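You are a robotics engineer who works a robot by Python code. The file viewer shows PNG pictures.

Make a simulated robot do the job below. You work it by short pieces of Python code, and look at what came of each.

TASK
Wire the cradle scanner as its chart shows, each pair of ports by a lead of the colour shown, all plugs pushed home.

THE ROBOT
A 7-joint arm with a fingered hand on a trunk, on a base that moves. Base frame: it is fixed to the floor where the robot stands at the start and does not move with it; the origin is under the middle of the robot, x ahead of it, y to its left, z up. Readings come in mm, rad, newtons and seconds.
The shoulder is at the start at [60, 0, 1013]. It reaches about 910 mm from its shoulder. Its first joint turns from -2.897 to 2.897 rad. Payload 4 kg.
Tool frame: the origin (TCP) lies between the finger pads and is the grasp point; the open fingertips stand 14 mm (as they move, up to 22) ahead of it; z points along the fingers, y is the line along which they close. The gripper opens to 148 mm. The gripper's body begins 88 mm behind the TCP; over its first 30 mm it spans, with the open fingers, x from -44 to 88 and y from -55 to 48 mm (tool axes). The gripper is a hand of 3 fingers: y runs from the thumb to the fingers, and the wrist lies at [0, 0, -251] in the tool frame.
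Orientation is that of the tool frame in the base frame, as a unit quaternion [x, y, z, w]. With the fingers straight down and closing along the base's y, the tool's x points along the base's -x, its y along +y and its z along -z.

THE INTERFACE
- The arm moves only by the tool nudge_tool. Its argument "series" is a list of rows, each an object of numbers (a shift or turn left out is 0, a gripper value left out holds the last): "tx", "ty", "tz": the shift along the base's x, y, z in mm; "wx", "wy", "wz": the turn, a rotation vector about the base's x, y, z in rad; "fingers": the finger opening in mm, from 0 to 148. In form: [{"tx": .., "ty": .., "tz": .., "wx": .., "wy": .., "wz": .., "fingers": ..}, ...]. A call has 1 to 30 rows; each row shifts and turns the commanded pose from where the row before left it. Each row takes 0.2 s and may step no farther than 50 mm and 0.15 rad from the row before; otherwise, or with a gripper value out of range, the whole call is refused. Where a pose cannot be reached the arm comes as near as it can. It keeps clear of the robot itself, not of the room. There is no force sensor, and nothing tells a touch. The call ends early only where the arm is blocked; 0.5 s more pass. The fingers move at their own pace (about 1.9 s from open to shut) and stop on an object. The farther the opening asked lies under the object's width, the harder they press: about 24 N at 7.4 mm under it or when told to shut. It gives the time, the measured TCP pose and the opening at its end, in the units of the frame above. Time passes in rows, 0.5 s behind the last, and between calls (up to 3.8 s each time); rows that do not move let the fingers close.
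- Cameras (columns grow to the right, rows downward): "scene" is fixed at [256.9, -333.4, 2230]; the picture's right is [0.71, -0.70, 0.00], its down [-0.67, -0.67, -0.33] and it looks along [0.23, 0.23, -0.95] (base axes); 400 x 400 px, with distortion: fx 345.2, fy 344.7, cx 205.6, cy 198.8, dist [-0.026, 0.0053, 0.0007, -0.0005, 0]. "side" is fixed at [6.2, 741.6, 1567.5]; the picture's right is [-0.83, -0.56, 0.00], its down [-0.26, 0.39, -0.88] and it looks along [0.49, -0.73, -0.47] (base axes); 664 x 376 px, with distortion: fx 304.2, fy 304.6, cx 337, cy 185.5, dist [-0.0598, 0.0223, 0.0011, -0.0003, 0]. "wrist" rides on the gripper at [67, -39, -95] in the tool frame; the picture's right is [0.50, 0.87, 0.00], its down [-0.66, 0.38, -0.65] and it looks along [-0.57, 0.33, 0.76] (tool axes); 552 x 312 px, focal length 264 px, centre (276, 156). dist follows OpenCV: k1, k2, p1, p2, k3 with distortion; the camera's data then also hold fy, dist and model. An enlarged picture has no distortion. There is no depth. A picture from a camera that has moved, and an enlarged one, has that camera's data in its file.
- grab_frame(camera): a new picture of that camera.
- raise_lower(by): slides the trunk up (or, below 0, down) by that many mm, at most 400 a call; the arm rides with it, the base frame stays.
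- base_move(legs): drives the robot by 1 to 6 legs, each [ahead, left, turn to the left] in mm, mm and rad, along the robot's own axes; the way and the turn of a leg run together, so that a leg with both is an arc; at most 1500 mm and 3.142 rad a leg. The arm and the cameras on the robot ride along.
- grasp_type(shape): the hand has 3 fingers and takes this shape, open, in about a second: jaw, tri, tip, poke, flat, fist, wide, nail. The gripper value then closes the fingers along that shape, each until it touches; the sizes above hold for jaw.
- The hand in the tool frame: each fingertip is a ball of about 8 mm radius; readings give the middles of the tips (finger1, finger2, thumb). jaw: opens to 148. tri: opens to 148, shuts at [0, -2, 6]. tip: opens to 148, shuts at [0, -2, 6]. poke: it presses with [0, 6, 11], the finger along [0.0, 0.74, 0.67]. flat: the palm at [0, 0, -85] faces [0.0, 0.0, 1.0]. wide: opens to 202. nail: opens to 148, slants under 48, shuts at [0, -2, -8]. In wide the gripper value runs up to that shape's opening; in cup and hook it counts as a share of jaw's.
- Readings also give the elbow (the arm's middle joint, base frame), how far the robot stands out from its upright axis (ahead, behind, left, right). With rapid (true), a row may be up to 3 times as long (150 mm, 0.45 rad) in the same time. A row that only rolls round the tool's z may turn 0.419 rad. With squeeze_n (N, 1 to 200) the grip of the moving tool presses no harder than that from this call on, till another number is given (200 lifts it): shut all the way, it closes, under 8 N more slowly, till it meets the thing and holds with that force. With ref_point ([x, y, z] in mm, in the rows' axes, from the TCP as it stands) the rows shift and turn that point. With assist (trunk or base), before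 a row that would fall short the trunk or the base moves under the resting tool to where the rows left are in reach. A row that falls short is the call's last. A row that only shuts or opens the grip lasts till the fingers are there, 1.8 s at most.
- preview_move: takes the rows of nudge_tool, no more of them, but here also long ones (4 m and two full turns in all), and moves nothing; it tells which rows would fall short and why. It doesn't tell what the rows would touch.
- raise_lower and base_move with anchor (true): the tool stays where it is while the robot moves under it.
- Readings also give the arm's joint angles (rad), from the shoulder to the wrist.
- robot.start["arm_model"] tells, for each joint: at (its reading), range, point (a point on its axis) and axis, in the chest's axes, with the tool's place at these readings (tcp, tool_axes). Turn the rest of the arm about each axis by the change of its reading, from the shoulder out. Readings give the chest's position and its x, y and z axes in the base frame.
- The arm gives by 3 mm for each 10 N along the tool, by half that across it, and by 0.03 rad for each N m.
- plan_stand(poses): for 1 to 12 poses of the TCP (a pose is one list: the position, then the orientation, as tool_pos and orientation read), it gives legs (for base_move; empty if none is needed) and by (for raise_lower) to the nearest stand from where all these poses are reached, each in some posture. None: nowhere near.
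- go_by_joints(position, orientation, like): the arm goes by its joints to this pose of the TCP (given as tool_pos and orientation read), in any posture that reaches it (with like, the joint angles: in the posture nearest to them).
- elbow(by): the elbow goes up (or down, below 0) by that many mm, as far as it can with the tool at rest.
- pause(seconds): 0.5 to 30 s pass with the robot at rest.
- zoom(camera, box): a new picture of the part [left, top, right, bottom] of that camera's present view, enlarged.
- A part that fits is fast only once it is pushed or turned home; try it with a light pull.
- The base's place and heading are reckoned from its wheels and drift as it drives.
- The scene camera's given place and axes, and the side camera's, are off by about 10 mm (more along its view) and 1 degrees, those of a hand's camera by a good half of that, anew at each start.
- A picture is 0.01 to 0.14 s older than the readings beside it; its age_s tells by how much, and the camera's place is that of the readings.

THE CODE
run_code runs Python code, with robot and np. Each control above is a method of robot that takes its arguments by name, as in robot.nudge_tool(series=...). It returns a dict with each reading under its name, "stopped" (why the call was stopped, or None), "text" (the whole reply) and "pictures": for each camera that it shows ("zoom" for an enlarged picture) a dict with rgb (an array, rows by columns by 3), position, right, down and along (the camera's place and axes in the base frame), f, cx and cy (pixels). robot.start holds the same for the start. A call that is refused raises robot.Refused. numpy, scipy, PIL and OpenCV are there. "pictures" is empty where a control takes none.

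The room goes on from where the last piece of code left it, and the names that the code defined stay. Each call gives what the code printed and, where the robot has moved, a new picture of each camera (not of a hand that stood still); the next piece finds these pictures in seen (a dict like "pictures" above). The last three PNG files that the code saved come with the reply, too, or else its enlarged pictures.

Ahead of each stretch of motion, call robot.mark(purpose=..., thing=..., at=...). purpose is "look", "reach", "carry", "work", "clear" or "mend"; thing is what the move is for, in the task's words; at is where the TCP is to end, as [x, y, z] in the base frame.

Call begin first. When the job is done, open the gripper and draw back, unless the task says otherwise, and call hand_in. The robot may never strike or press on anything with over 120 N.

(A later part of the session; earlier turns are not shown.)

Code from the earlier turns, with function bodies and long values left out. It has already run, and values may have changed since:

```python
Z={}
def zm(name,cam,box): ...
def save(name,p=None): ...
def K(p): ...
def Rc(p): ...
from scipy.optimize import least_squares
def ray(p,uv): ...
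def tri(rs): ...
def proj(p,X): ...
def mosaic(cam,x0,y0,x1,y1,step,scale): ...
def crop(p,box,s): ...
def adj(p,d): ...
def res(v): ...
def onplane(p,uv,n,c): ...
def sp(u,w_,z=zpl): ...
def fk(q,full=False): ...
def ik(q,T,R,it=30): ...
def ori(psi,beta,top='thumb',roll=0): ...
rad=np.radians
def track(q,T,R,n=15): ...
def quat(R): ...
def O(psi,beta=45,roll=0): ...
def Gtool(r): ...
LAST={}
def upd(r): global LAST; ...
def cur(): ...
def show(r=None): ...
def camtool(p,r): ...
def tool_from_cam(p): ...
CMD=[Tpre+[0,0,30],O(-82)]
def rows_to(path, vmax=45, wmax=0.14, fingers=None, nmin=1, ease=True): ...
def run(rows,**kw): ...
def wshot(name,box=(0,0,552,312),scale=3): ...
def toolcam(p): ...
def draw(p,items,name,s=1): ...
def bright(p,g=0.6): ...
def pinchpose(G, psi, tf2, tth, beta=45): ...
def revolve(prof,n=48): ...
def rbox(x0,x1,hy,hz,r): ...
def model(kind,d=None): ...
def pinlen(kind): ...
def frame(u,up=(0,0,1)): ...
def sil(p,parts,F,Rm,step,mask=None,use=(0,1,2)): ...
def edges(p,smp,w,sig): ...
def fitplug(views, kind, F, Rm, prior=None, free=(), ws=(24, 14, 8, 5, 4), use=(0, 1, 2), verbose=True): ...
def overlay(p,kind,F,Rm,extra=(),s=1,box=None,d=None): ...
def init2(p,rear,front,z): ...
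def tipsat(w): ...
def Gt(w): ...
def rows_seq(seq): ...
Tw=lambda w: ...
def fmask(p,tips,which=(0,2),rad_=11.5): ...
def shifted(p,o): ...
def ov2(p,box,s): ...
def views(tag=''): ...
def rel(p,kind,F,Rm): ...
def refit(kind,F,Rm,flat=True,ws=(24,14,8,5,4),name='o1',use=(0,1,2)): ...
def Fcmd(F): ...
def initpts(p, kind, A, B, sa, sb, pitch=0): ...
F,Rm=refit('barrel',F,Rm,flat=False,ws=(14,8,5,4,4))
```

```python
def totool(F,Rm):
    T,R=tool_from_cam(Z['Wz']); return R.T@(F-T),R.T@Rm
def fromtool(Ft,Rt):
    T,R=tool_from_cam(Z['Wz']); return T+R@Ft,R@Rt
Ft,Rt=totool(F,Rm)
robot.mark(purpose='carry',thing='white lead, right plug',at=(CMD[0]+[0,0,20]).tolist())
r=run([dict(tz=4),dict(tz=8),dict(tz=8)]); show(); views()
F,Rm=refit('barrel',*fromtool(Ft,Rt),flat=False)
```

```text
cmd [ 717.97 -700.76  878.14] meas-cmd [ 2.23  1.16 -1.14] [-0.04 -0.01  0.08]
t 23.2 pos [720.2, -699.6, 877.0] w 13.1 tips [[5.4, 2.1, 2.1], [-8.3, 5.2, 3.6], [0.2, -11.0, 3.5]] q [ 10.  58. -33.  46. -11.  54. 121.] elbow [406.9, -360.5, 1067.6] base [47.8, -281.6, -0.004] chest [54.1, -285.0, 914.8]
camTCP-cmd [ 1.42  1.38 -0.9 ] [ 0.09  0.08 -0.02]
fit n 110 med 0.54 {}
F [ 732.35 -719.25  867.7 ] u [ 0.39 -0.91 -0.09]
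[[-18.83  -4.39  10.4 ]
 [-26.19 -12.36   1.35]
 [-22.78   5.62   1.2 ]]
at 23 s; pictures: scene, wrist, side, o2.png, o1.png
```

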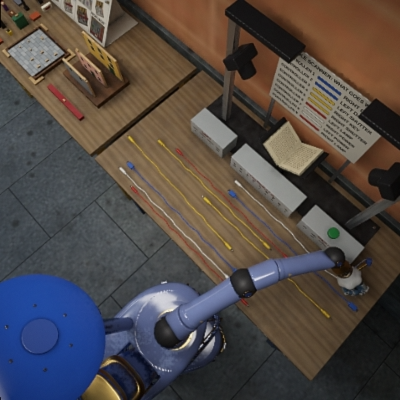

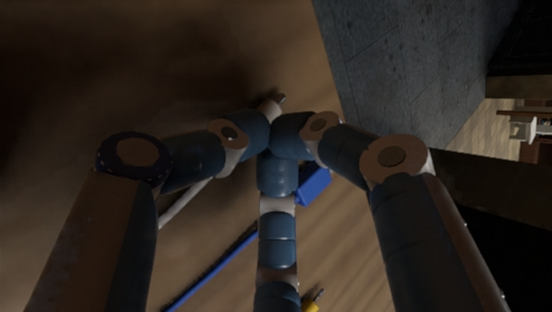

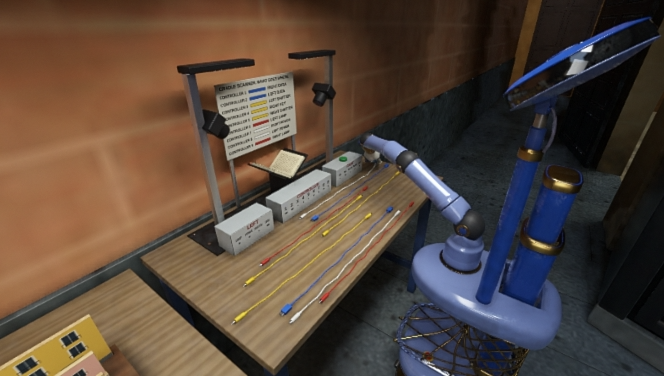

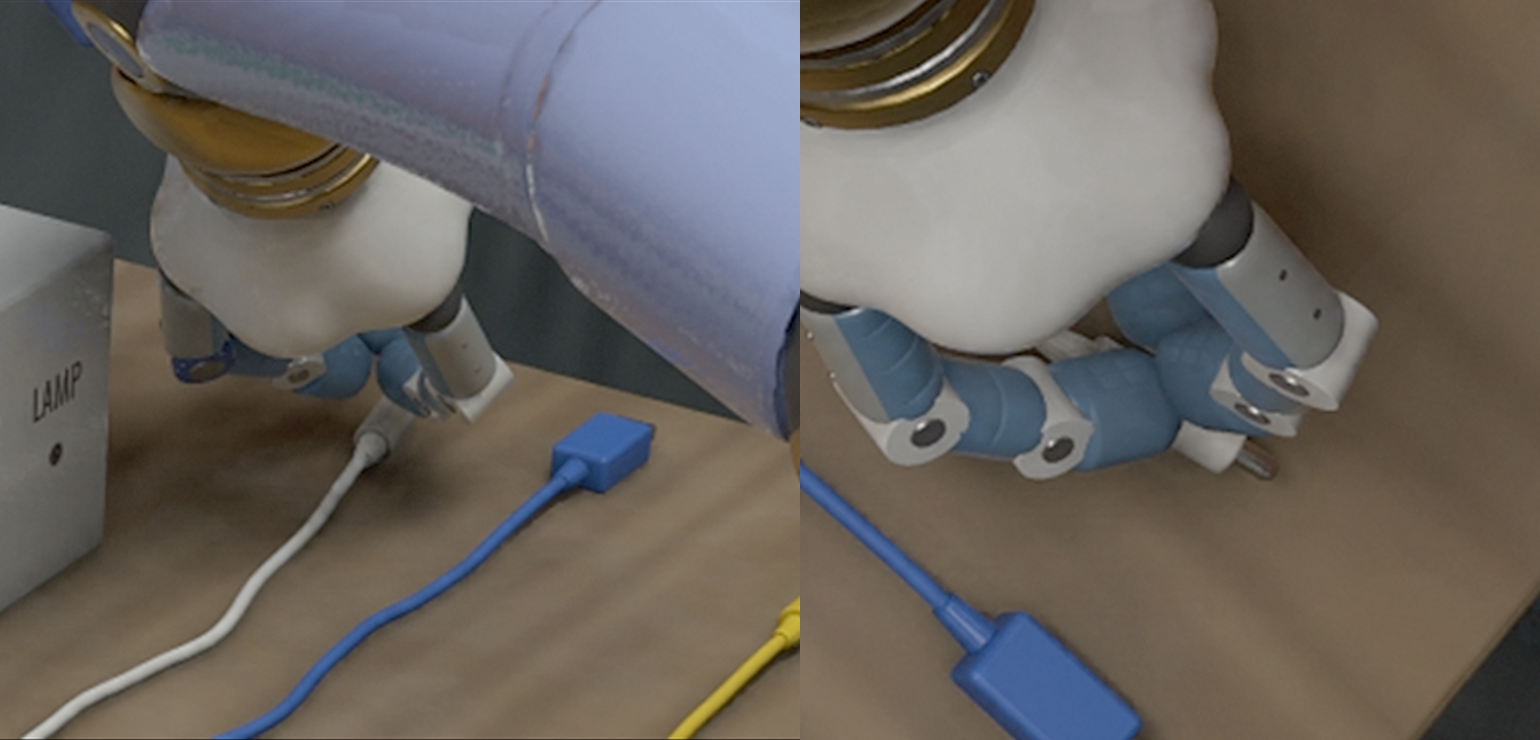

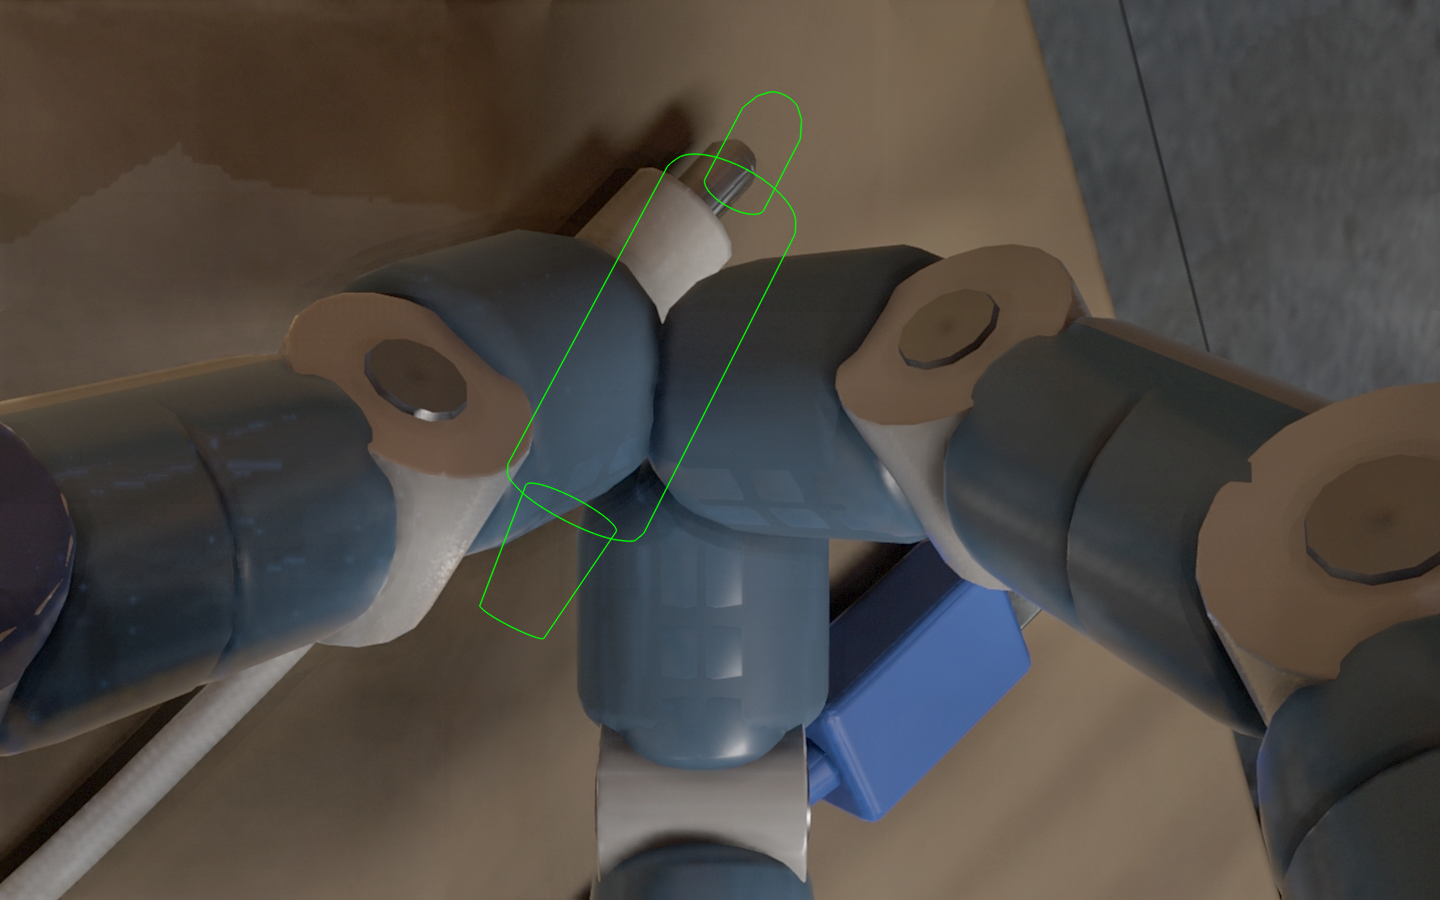

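```python
p=Z['Wz']; m=fmask(p,LAST['fingertips'])
b=onplane(p,(690,218),(0,0,1),849); a=onplane(p,(100,810),(0,0,1),846);print(a,b)
F,Rm=b,frame([0.14,-0.99,0])
u=Rm[:,0]; psi=np.degrees(np.arctan2(u[1],u[0]))
G=F-u*24; G[2]=849+1+6
R=O(psi,52); off=np.array([0.5,1,0])
T=G-R@Gt(30)-off
robot.mark(purpose='mend',thing='white lead, right plug',at=T.tolist())
rows=[dict(fingers=30)]+rows_to([(T,R)],nmin=4)
r=run(rows,squeeze_n=5); show(); views()
F,Rm=refit('barrel',F,Rm,ws=(40,24,14,8,5,4)); print(Fcmd(F))
```

```text
[ 712.5  -652.44  846.  ] [ 724.82 -726.25  849.  ]
cmd [ 721.28 -705.72  868.64] meas-cmd [ 0.02  0.32 -0.44] [ 0.15  0.01 -0.26]
t 25.1 pos [721.3, -705.4, 868.2] w 29.5 tips [[19.9, 10.9, 6.3], [-19.8, 12.2, 5.0], [-0.7, -23.6, 6.3]] q [  6.  61. -39.  48. -15.  50. 130.] elbow [415.9, -341.6, 1050.7] base [47.8, -281.6, -0.004] chest [54.2, -285.0, 914.9]
camTCP-cmd [ 0.54  0.96 -0.72] [ 0.28  0.15 -0.26]
fit n 155 med 0.07 {}
F [ 726.94 -724.37  849.4 ] u [ 0.19 -0.98  0.  ]
[[ -1.2   -1.81  32.42]
 [-24.36 -21.49   6.81]
 [-21.77  18.98   4.86]]
[ 726.53 -725.4   850.23]
at 25 s; pictures: scene, wrist, side, o2.png, o1.png
```

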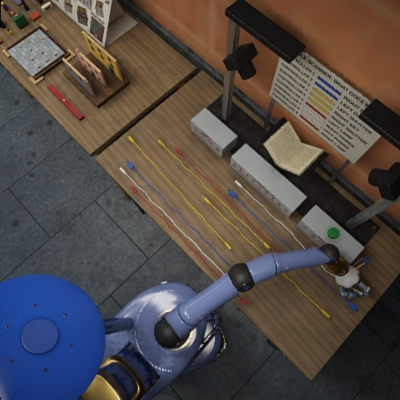

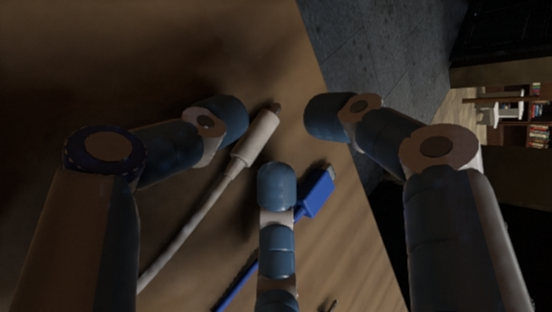

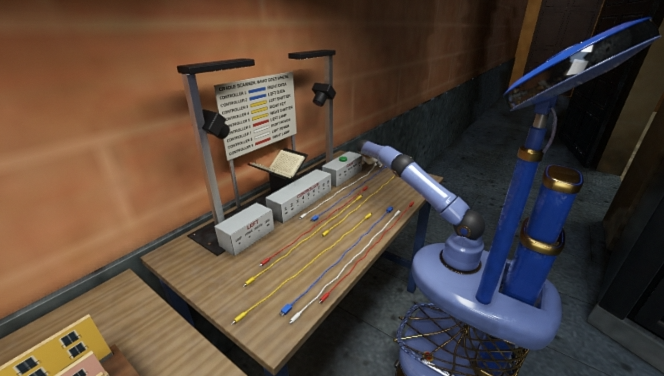

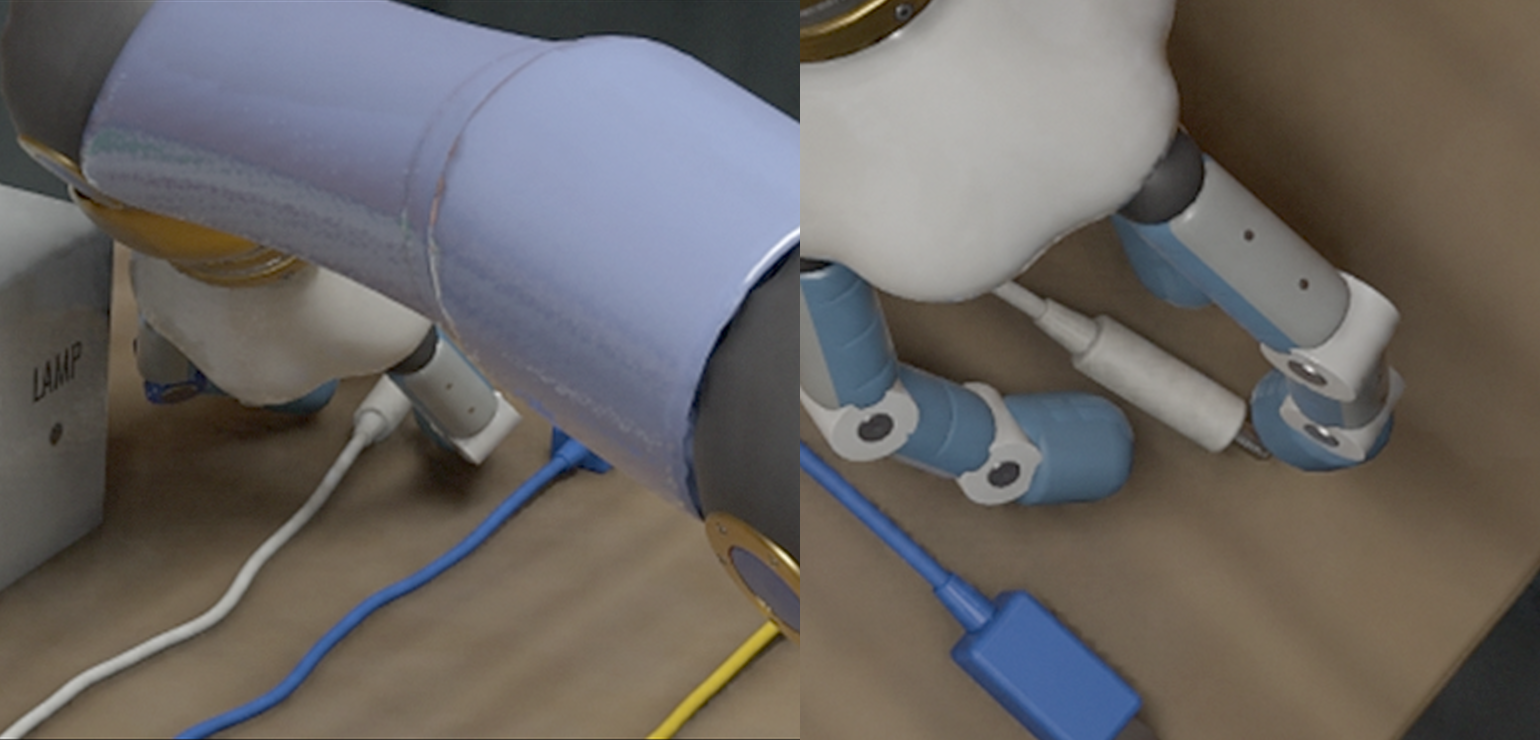

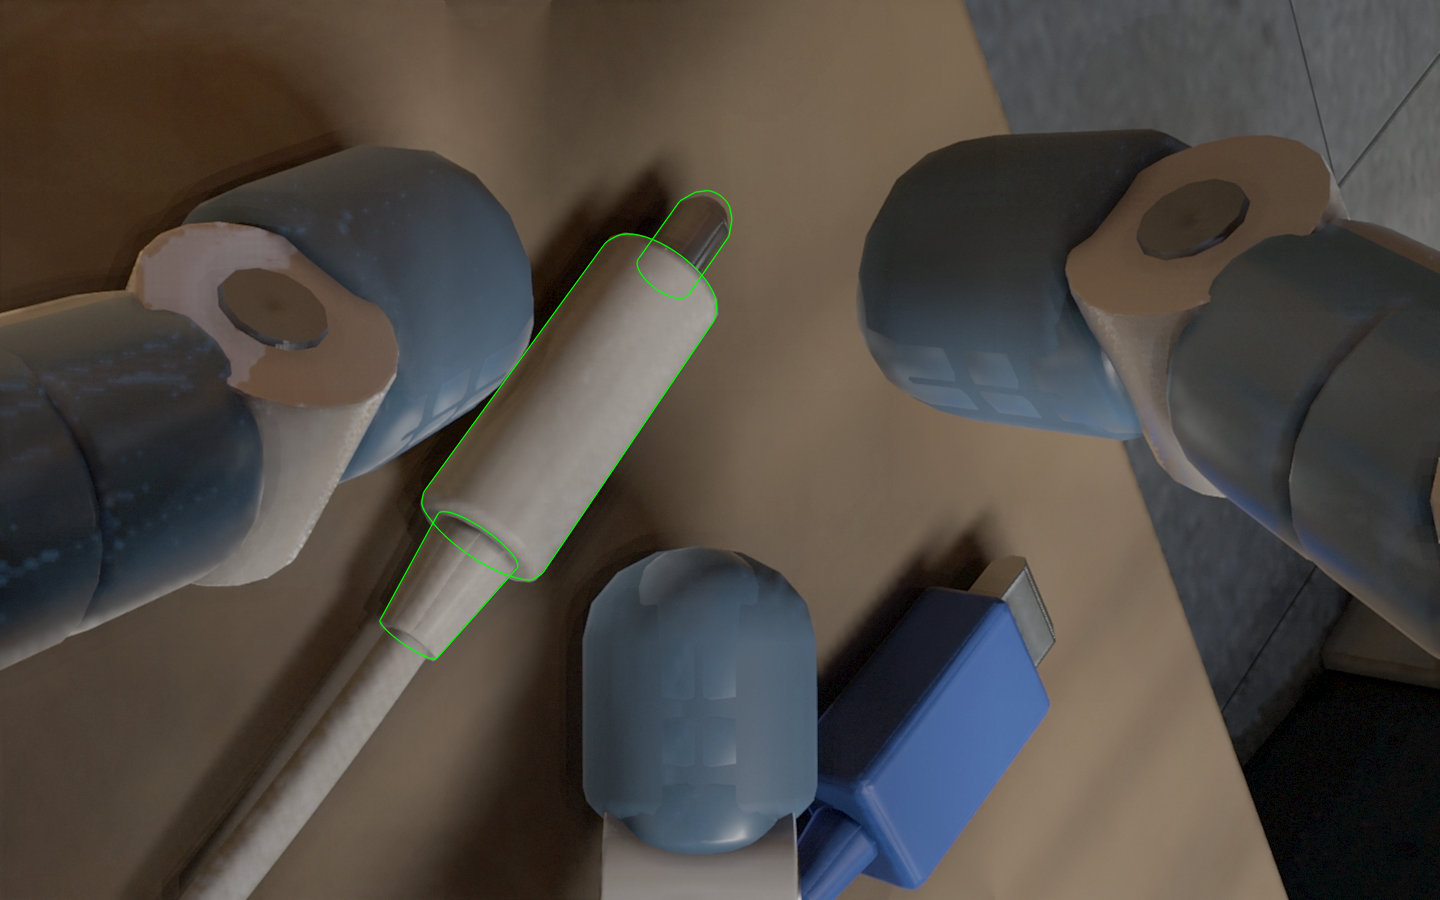

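```python
u=Rm[:,0]; psi=np.degrees(np.arctan2(u[1],u[0]))
Fc=Fcmd(F); Fc[2]=849.3
R=O(psi,52)
def Tw(w,h): return Fc-u*21+[0,0,h]-R@Gt(w)
r=run(rows_seq([(Tw(30,3.5),R,None),(Tw(25,2),R,25),(Tw(21,1.3),R,21),(Tw(21,1.3),R,None)])); show(); views()
F,Rm=refit('barrel',F,Rm); print(Fcmd(F))
```

```text
cmd [ 722.62 -705.65  861.45] meas-cmd [ 0.88  1.05 -0.45] [0.21 0.15 0.18]
t 26.4 pos [723.5, -704.6, 861.0] w 21.5 tips [[14.8, 7.7, 3.9], [-13.6, 7.2, 4.6], [-0.2, -14.3, 4.3]] q [  5.  59. -38.  53. -16.  45. 128.] elbow [413.8, -338.1, 1061.2] base [47.8, -281.6, -0.004] chest [54.1, -285.0, 914.9]
camTCP-cmd [0.56 1.49 0.39] [ 0.19  0.19 -0.  ]
fit n 110 med 0.1 {}
F [ 726.43 -724.69  848.4 ] u [ 0.19 -0.98 -0.  ]
[[ -7.41   1.53  24.12]
 [-22.15 -12.36   4.2 ]
 [-21.99  12.96   4.99]]
[ 725.91 -726.23  848.09]
at 27 s; pictures: scene, wrist, side, o2.png, o1.png
```

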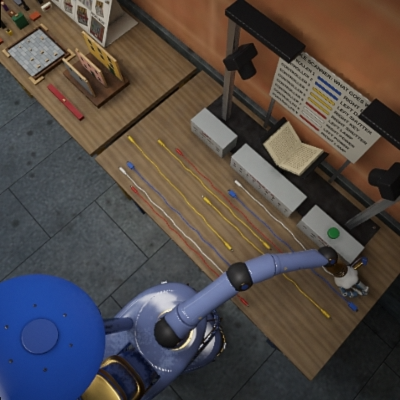

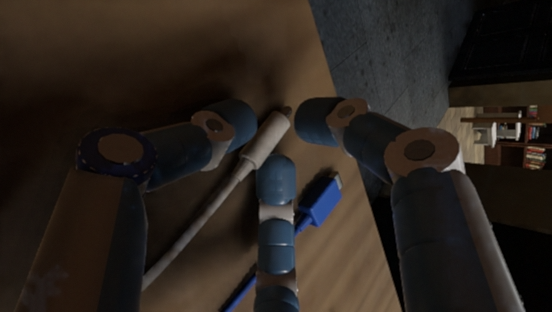

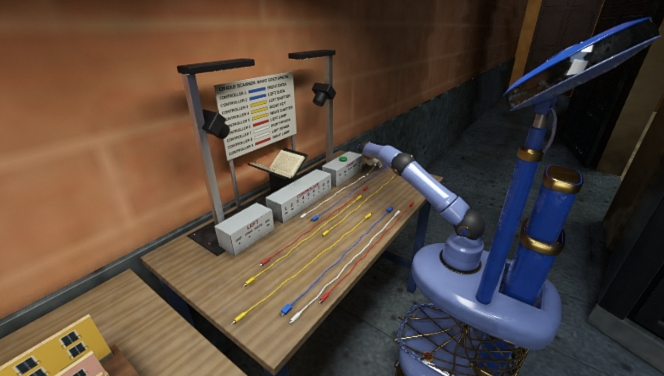

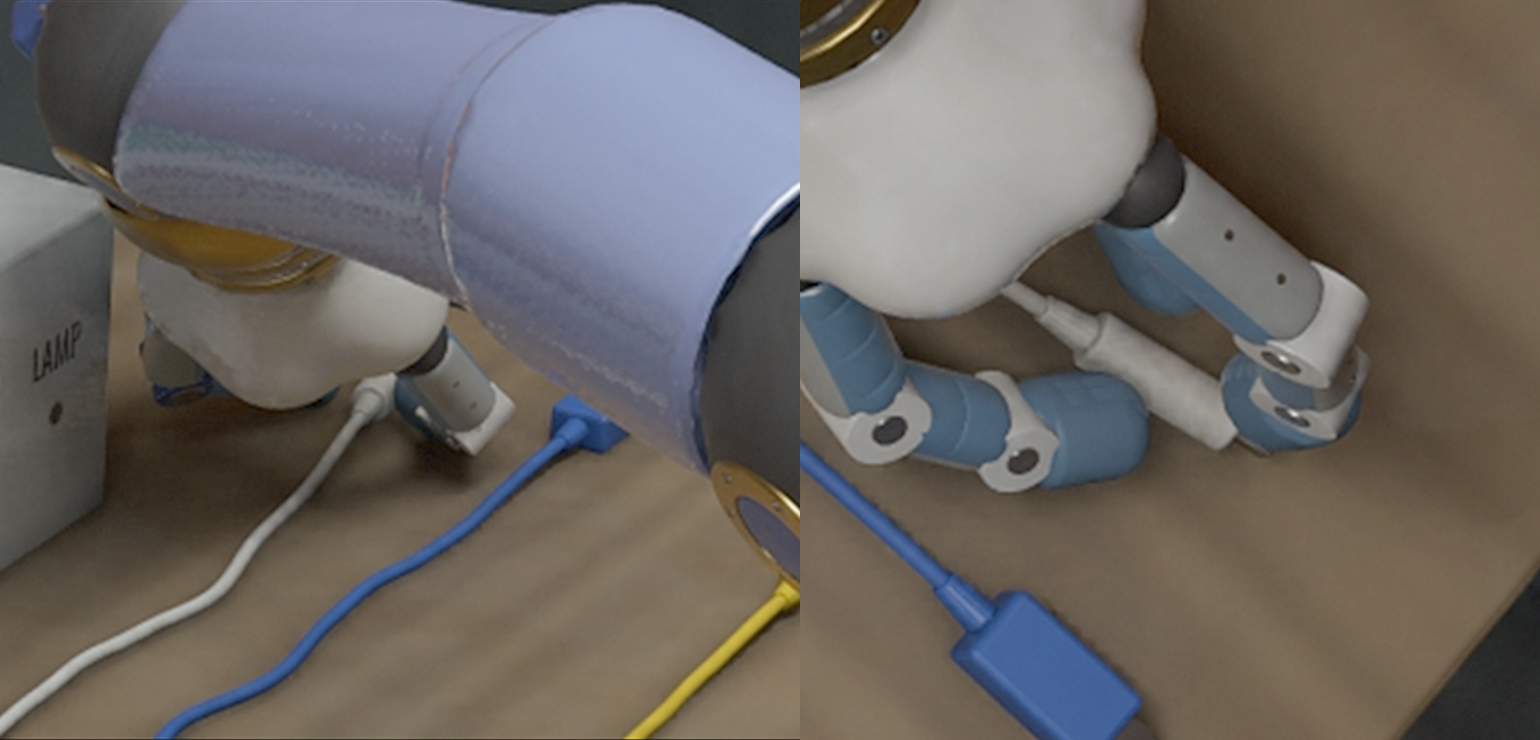

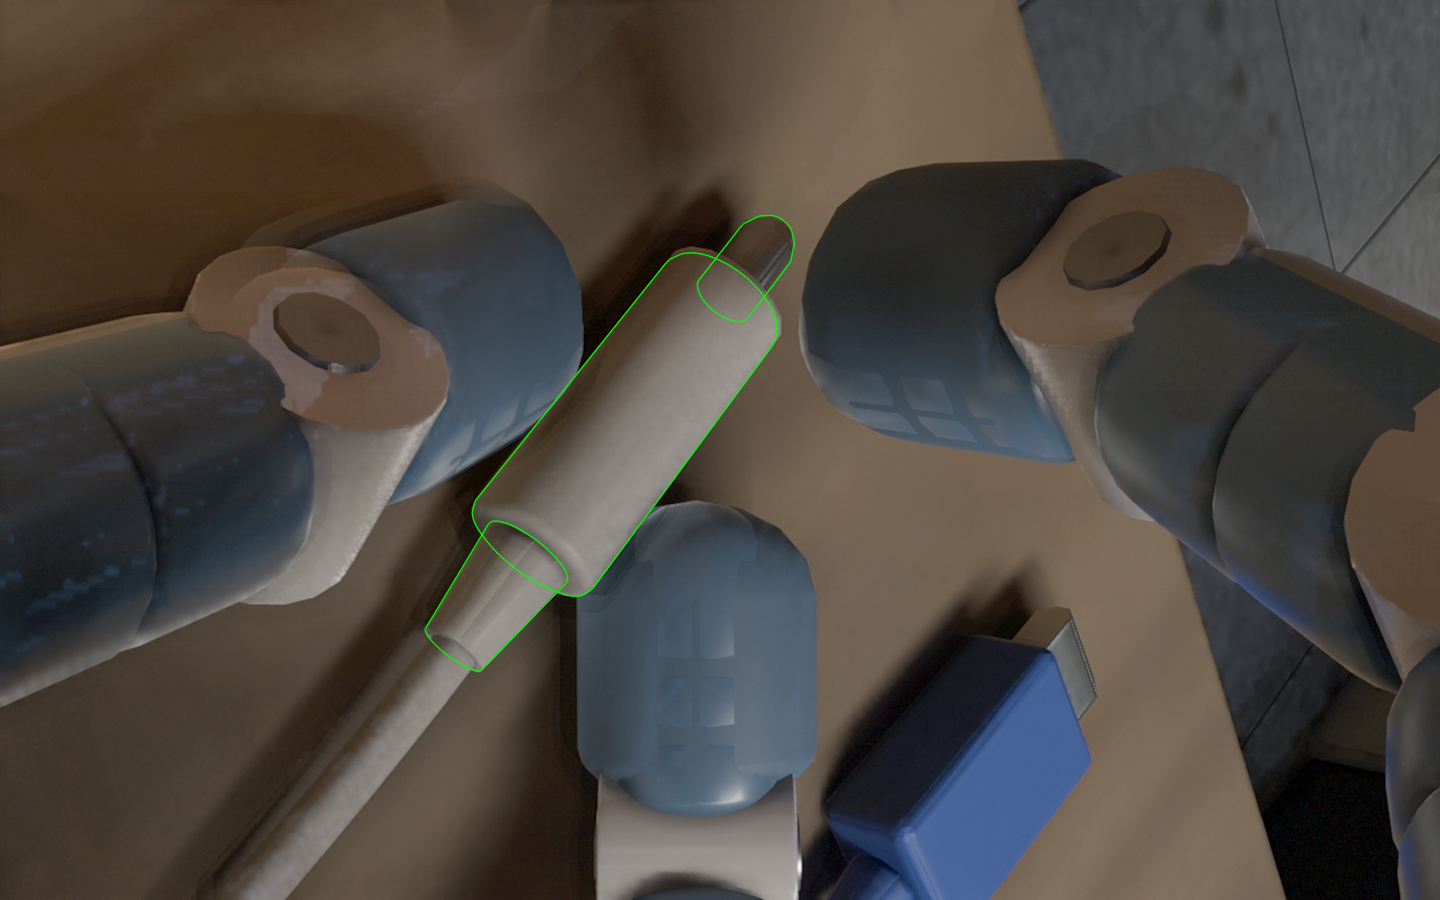

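```python
for i in range(2):
    r=upd(robot.pause(seconds=0.5)); show()
views(); F,Rm=refit('barrel',F,Rm); print(Fcmd(F))
```

```text
t 27.3 pos [723.6, -704.6, 861.0] w 20.8 tips [[15.9, 9.7, 6.3], [-14.9, 8.7, 6.8], [-0.1, -18.2, 5.7]] q [  5.  59. -38.  53. -16.  45. 128.] elbow [413.8, -338.1, 1061.2] base [47.8, -281.6, -0.004] chest [54.1, -285.0, 914.9]
t 27.8 pos [723.5, -704.6, 861.0] w 20.8 tips [[15.9, 9.7, 6.3], [-14.9, 8.7, 6.8], [-0.1, -18.2, 5.7]] q [  5.  59. -38.  53. -16.  45. 128.] elbow [413.8, -338.1, 1061.2] base [47.8, -281.6, -0.004] chest [54.1, -285.0, 914.9]
camTCP-cmd [0.57 1.49 0.29] [0.19 0.19 0.  ]
fit n 145 med 0.29 {}
F [ 726.54 -724.55  848.56] u [ 0.19 -0.98 -0.  ]
[[ -4.25   0.22  23.89]
 [-20.52 -14.47   2.23]
 [-21.97  16.21   2.33]]
[ 726.02 -726.09  848.35]
at 28 s; pictures: scene, wrist, side, o2.png, o1.png
```

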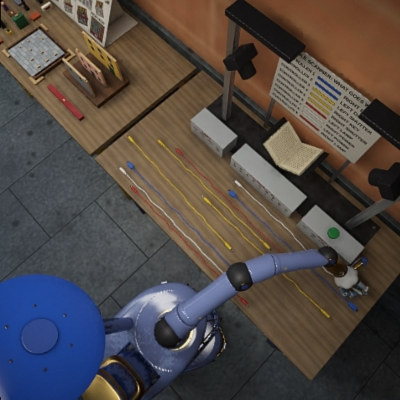

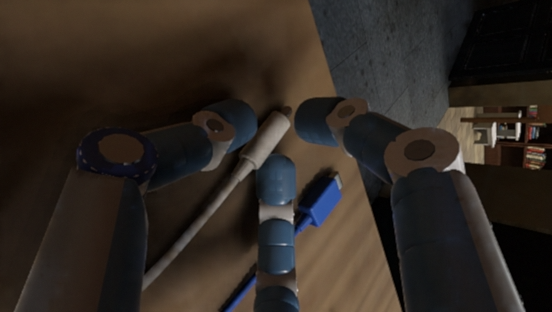

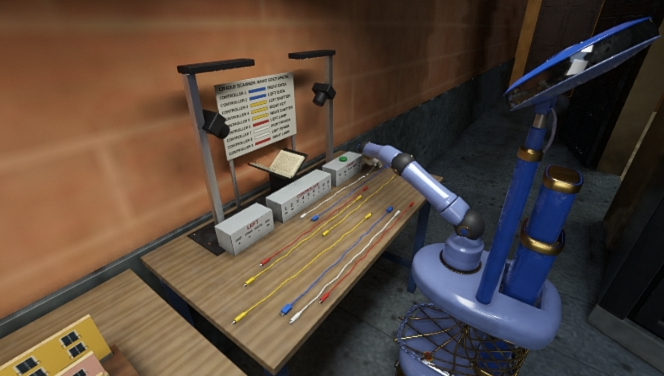

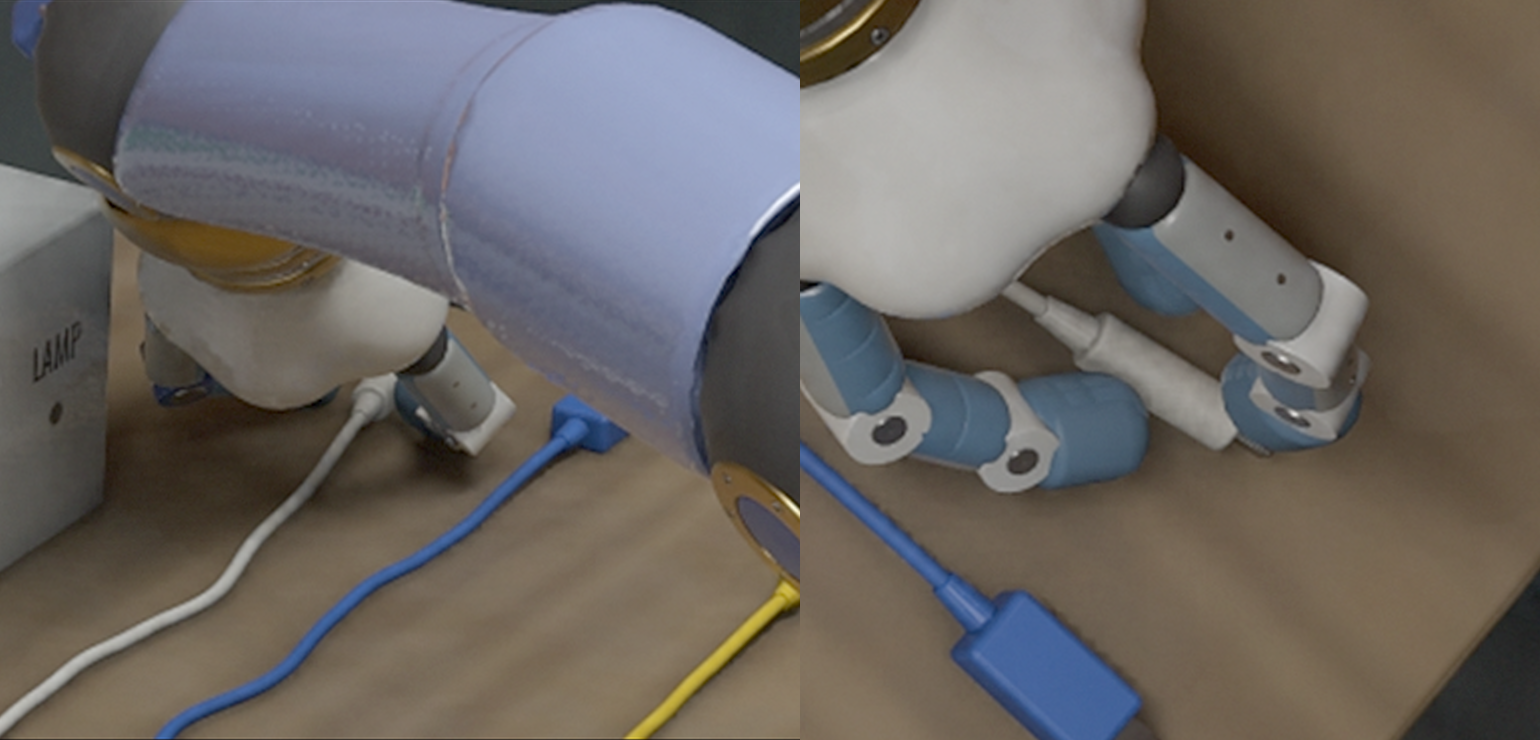

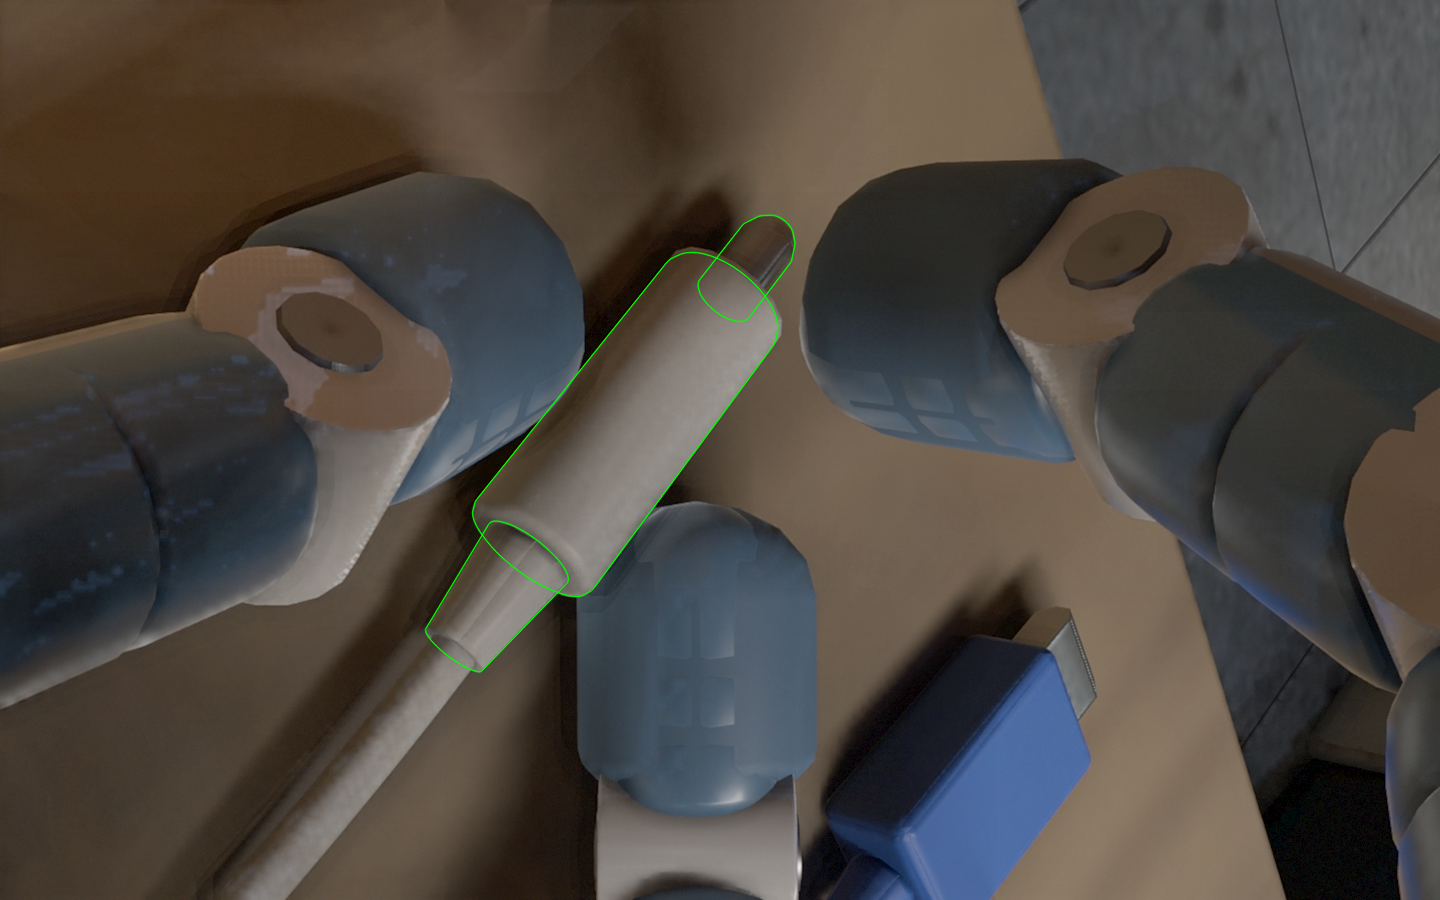

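```python
r=run([dict(tz=-2,tx=-0.6),dict(tz=-1.7,fingers=12),dict(tz=0),dict(tz=0),dict(tz=0),dict(tz=0)],squeeze_n=5); show(); views()
F,Rm=refit('barrel',F,Rm,flat=False); print(Fcmd(F))
```

```text
cmd [ 722.02 -705.65  857.75] meas-cmd [-0.62  2.15  0.15] [0.17 0.05 0.22]
t 29.0 pos [721.4, -703.5, 857.9] w 16.5 tips [[9.4, 6.3, 4.1], [-11.1, 7.0, 5.4], [0.8, -14.4, 4.1]] q [  5.  59. -39.  54. -16.  44. 129.] elbow [411.5, -336.4, 1061.3] base [47.8, -281.6, -0.004] chest [54.0, -284.9, 914.9]
camTCP-cmd [0.52 1.43 0.39] [0.23 0.23 0.03]
fit n 110 med 0.21 {}
F [ 729.01 -723.9   849.53] u [ 0.19 -0.98 -0.04]
[[-10.84  -3.32  14.56]
 [-20.01 -14.29  -0.2 ]
 [-21.46  10.19   0.17]]
[ 728.51 -725.37  849.25]
at 29 s; pictures: scene, wrist, side, o2.png, o1.png
```

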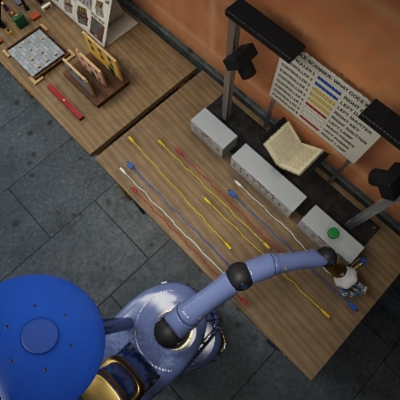

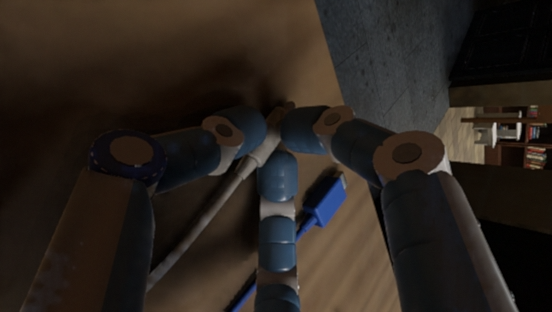

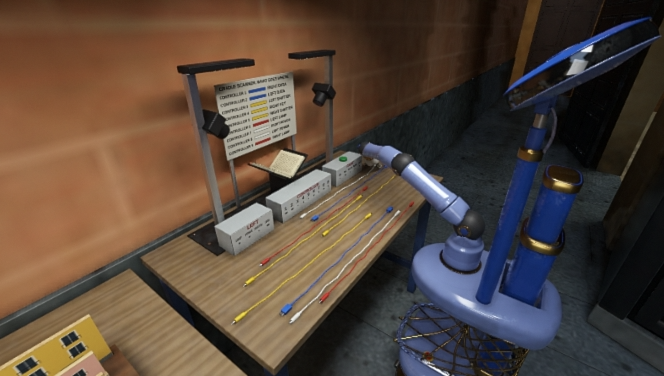

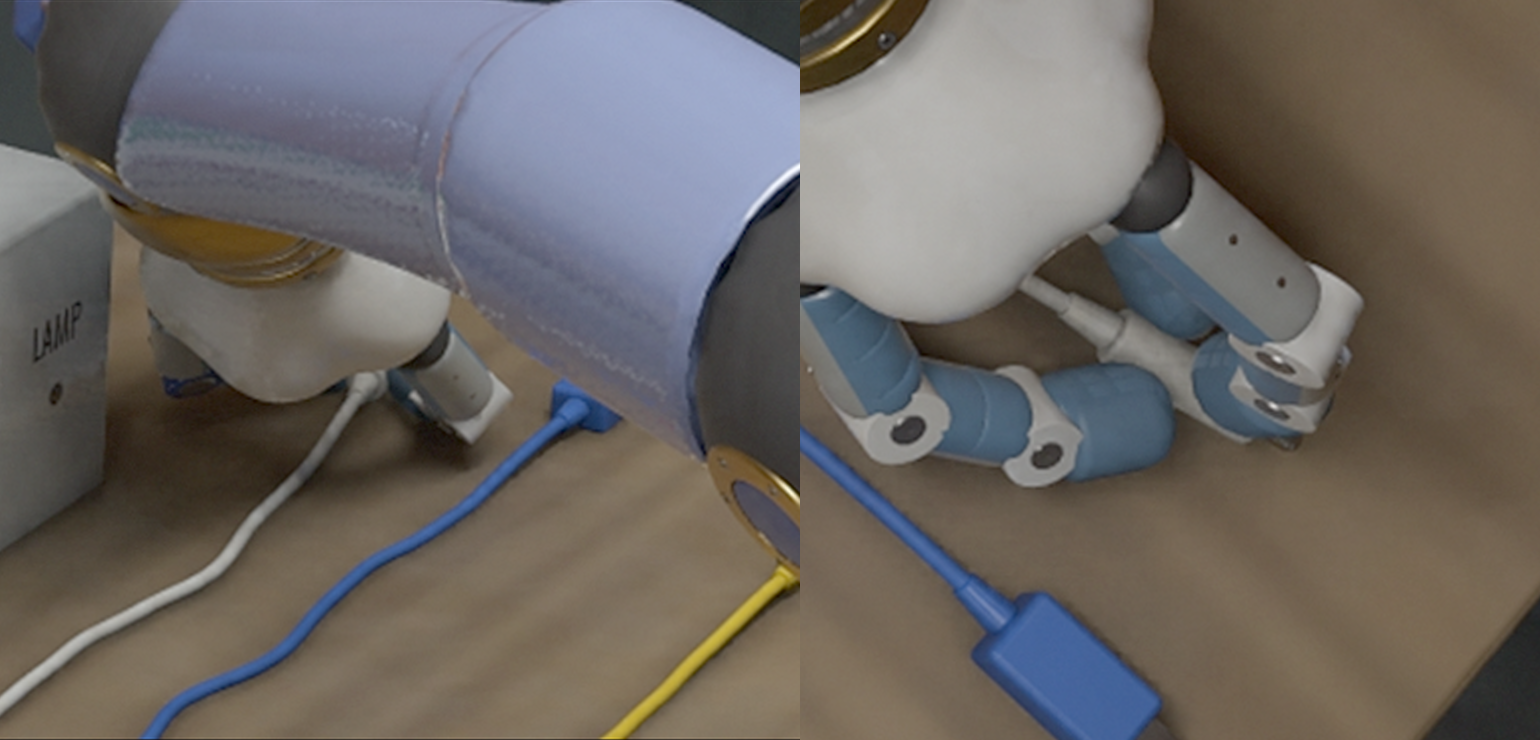

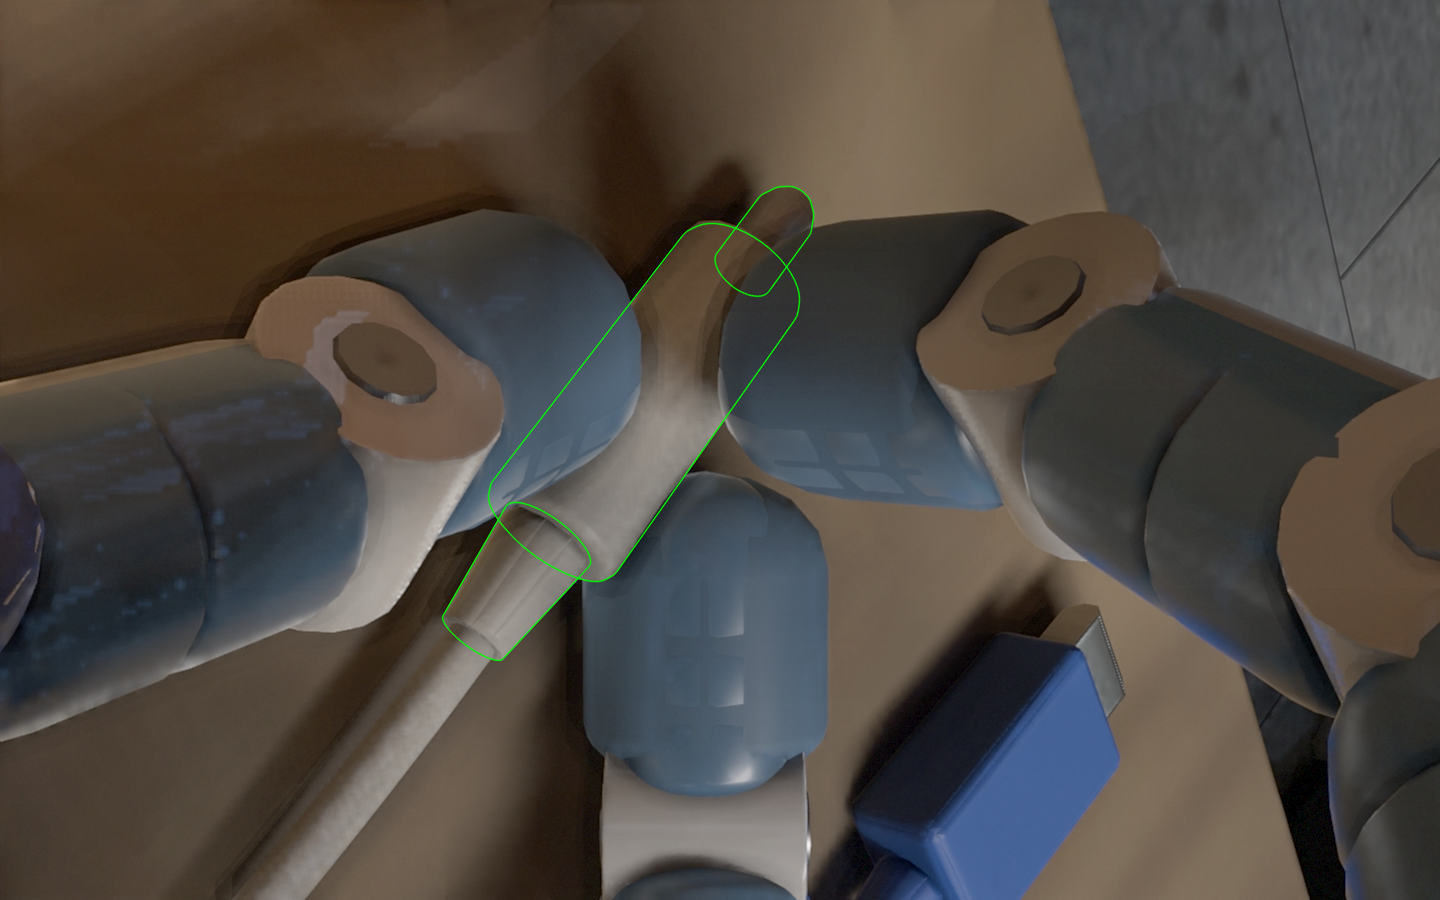

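```python
Ft,Rt=totool(F,Rm); print(Ft,Rt[:,0])
robot.mark(purpose='carry',thing='white lead, right plug',at=(CMD[0]+[0,0,24]).tolist())
r=run([dict(tz=4),dict(tz=6),dict(tz=8),dict(tz=6)]); show(); views()
F,Rm=refit('barrel',*fromtool(Ft,Rt),flat=False); Ft,Rt=totool(F,Rm); print(Ft,Rt[:,0])
```

```text
[ 6.45  0.79 21.47] [0.51 0.3  0.81]
cmd [ 722.02 -705.65  881.75] meas-cmd [ 0.08 -0.05 -1.45] [0.28 0.2  0.04]
t 30.2 pos [722.1, -705.7, 880.3] w 13.2 tips [[7.2, 4.5, 3.6], [-11.1, 7.0, 5.4], [-0.5, -13.9, 5.5]] q [  6.  58. -38.  52. -15.  47. 127.] elbow [410.4, -338.9, 1066.3] base [47.8, -281.6, -0.004] chest [54.1, -284.9, 914.8]
camTCP-cmd [-0.56  1.2  -0.84] [ 0.27  0.14 -0.09]
fit n 103 med 0.39 {}
F [ 727.68 -724.82  871.08] u [ 0.16 -0.99 -0.03]
[[-13.39  -2.91  13.89]
 [-20.28 -14.5    1.14]
 [-21.77   8.86   0.  ]]
[ 5.78  0.82 22.71] [0.5  0.33 0.8 ]
at 30 s; pictures: scene, wrist, side, o2.png, o1.png
```

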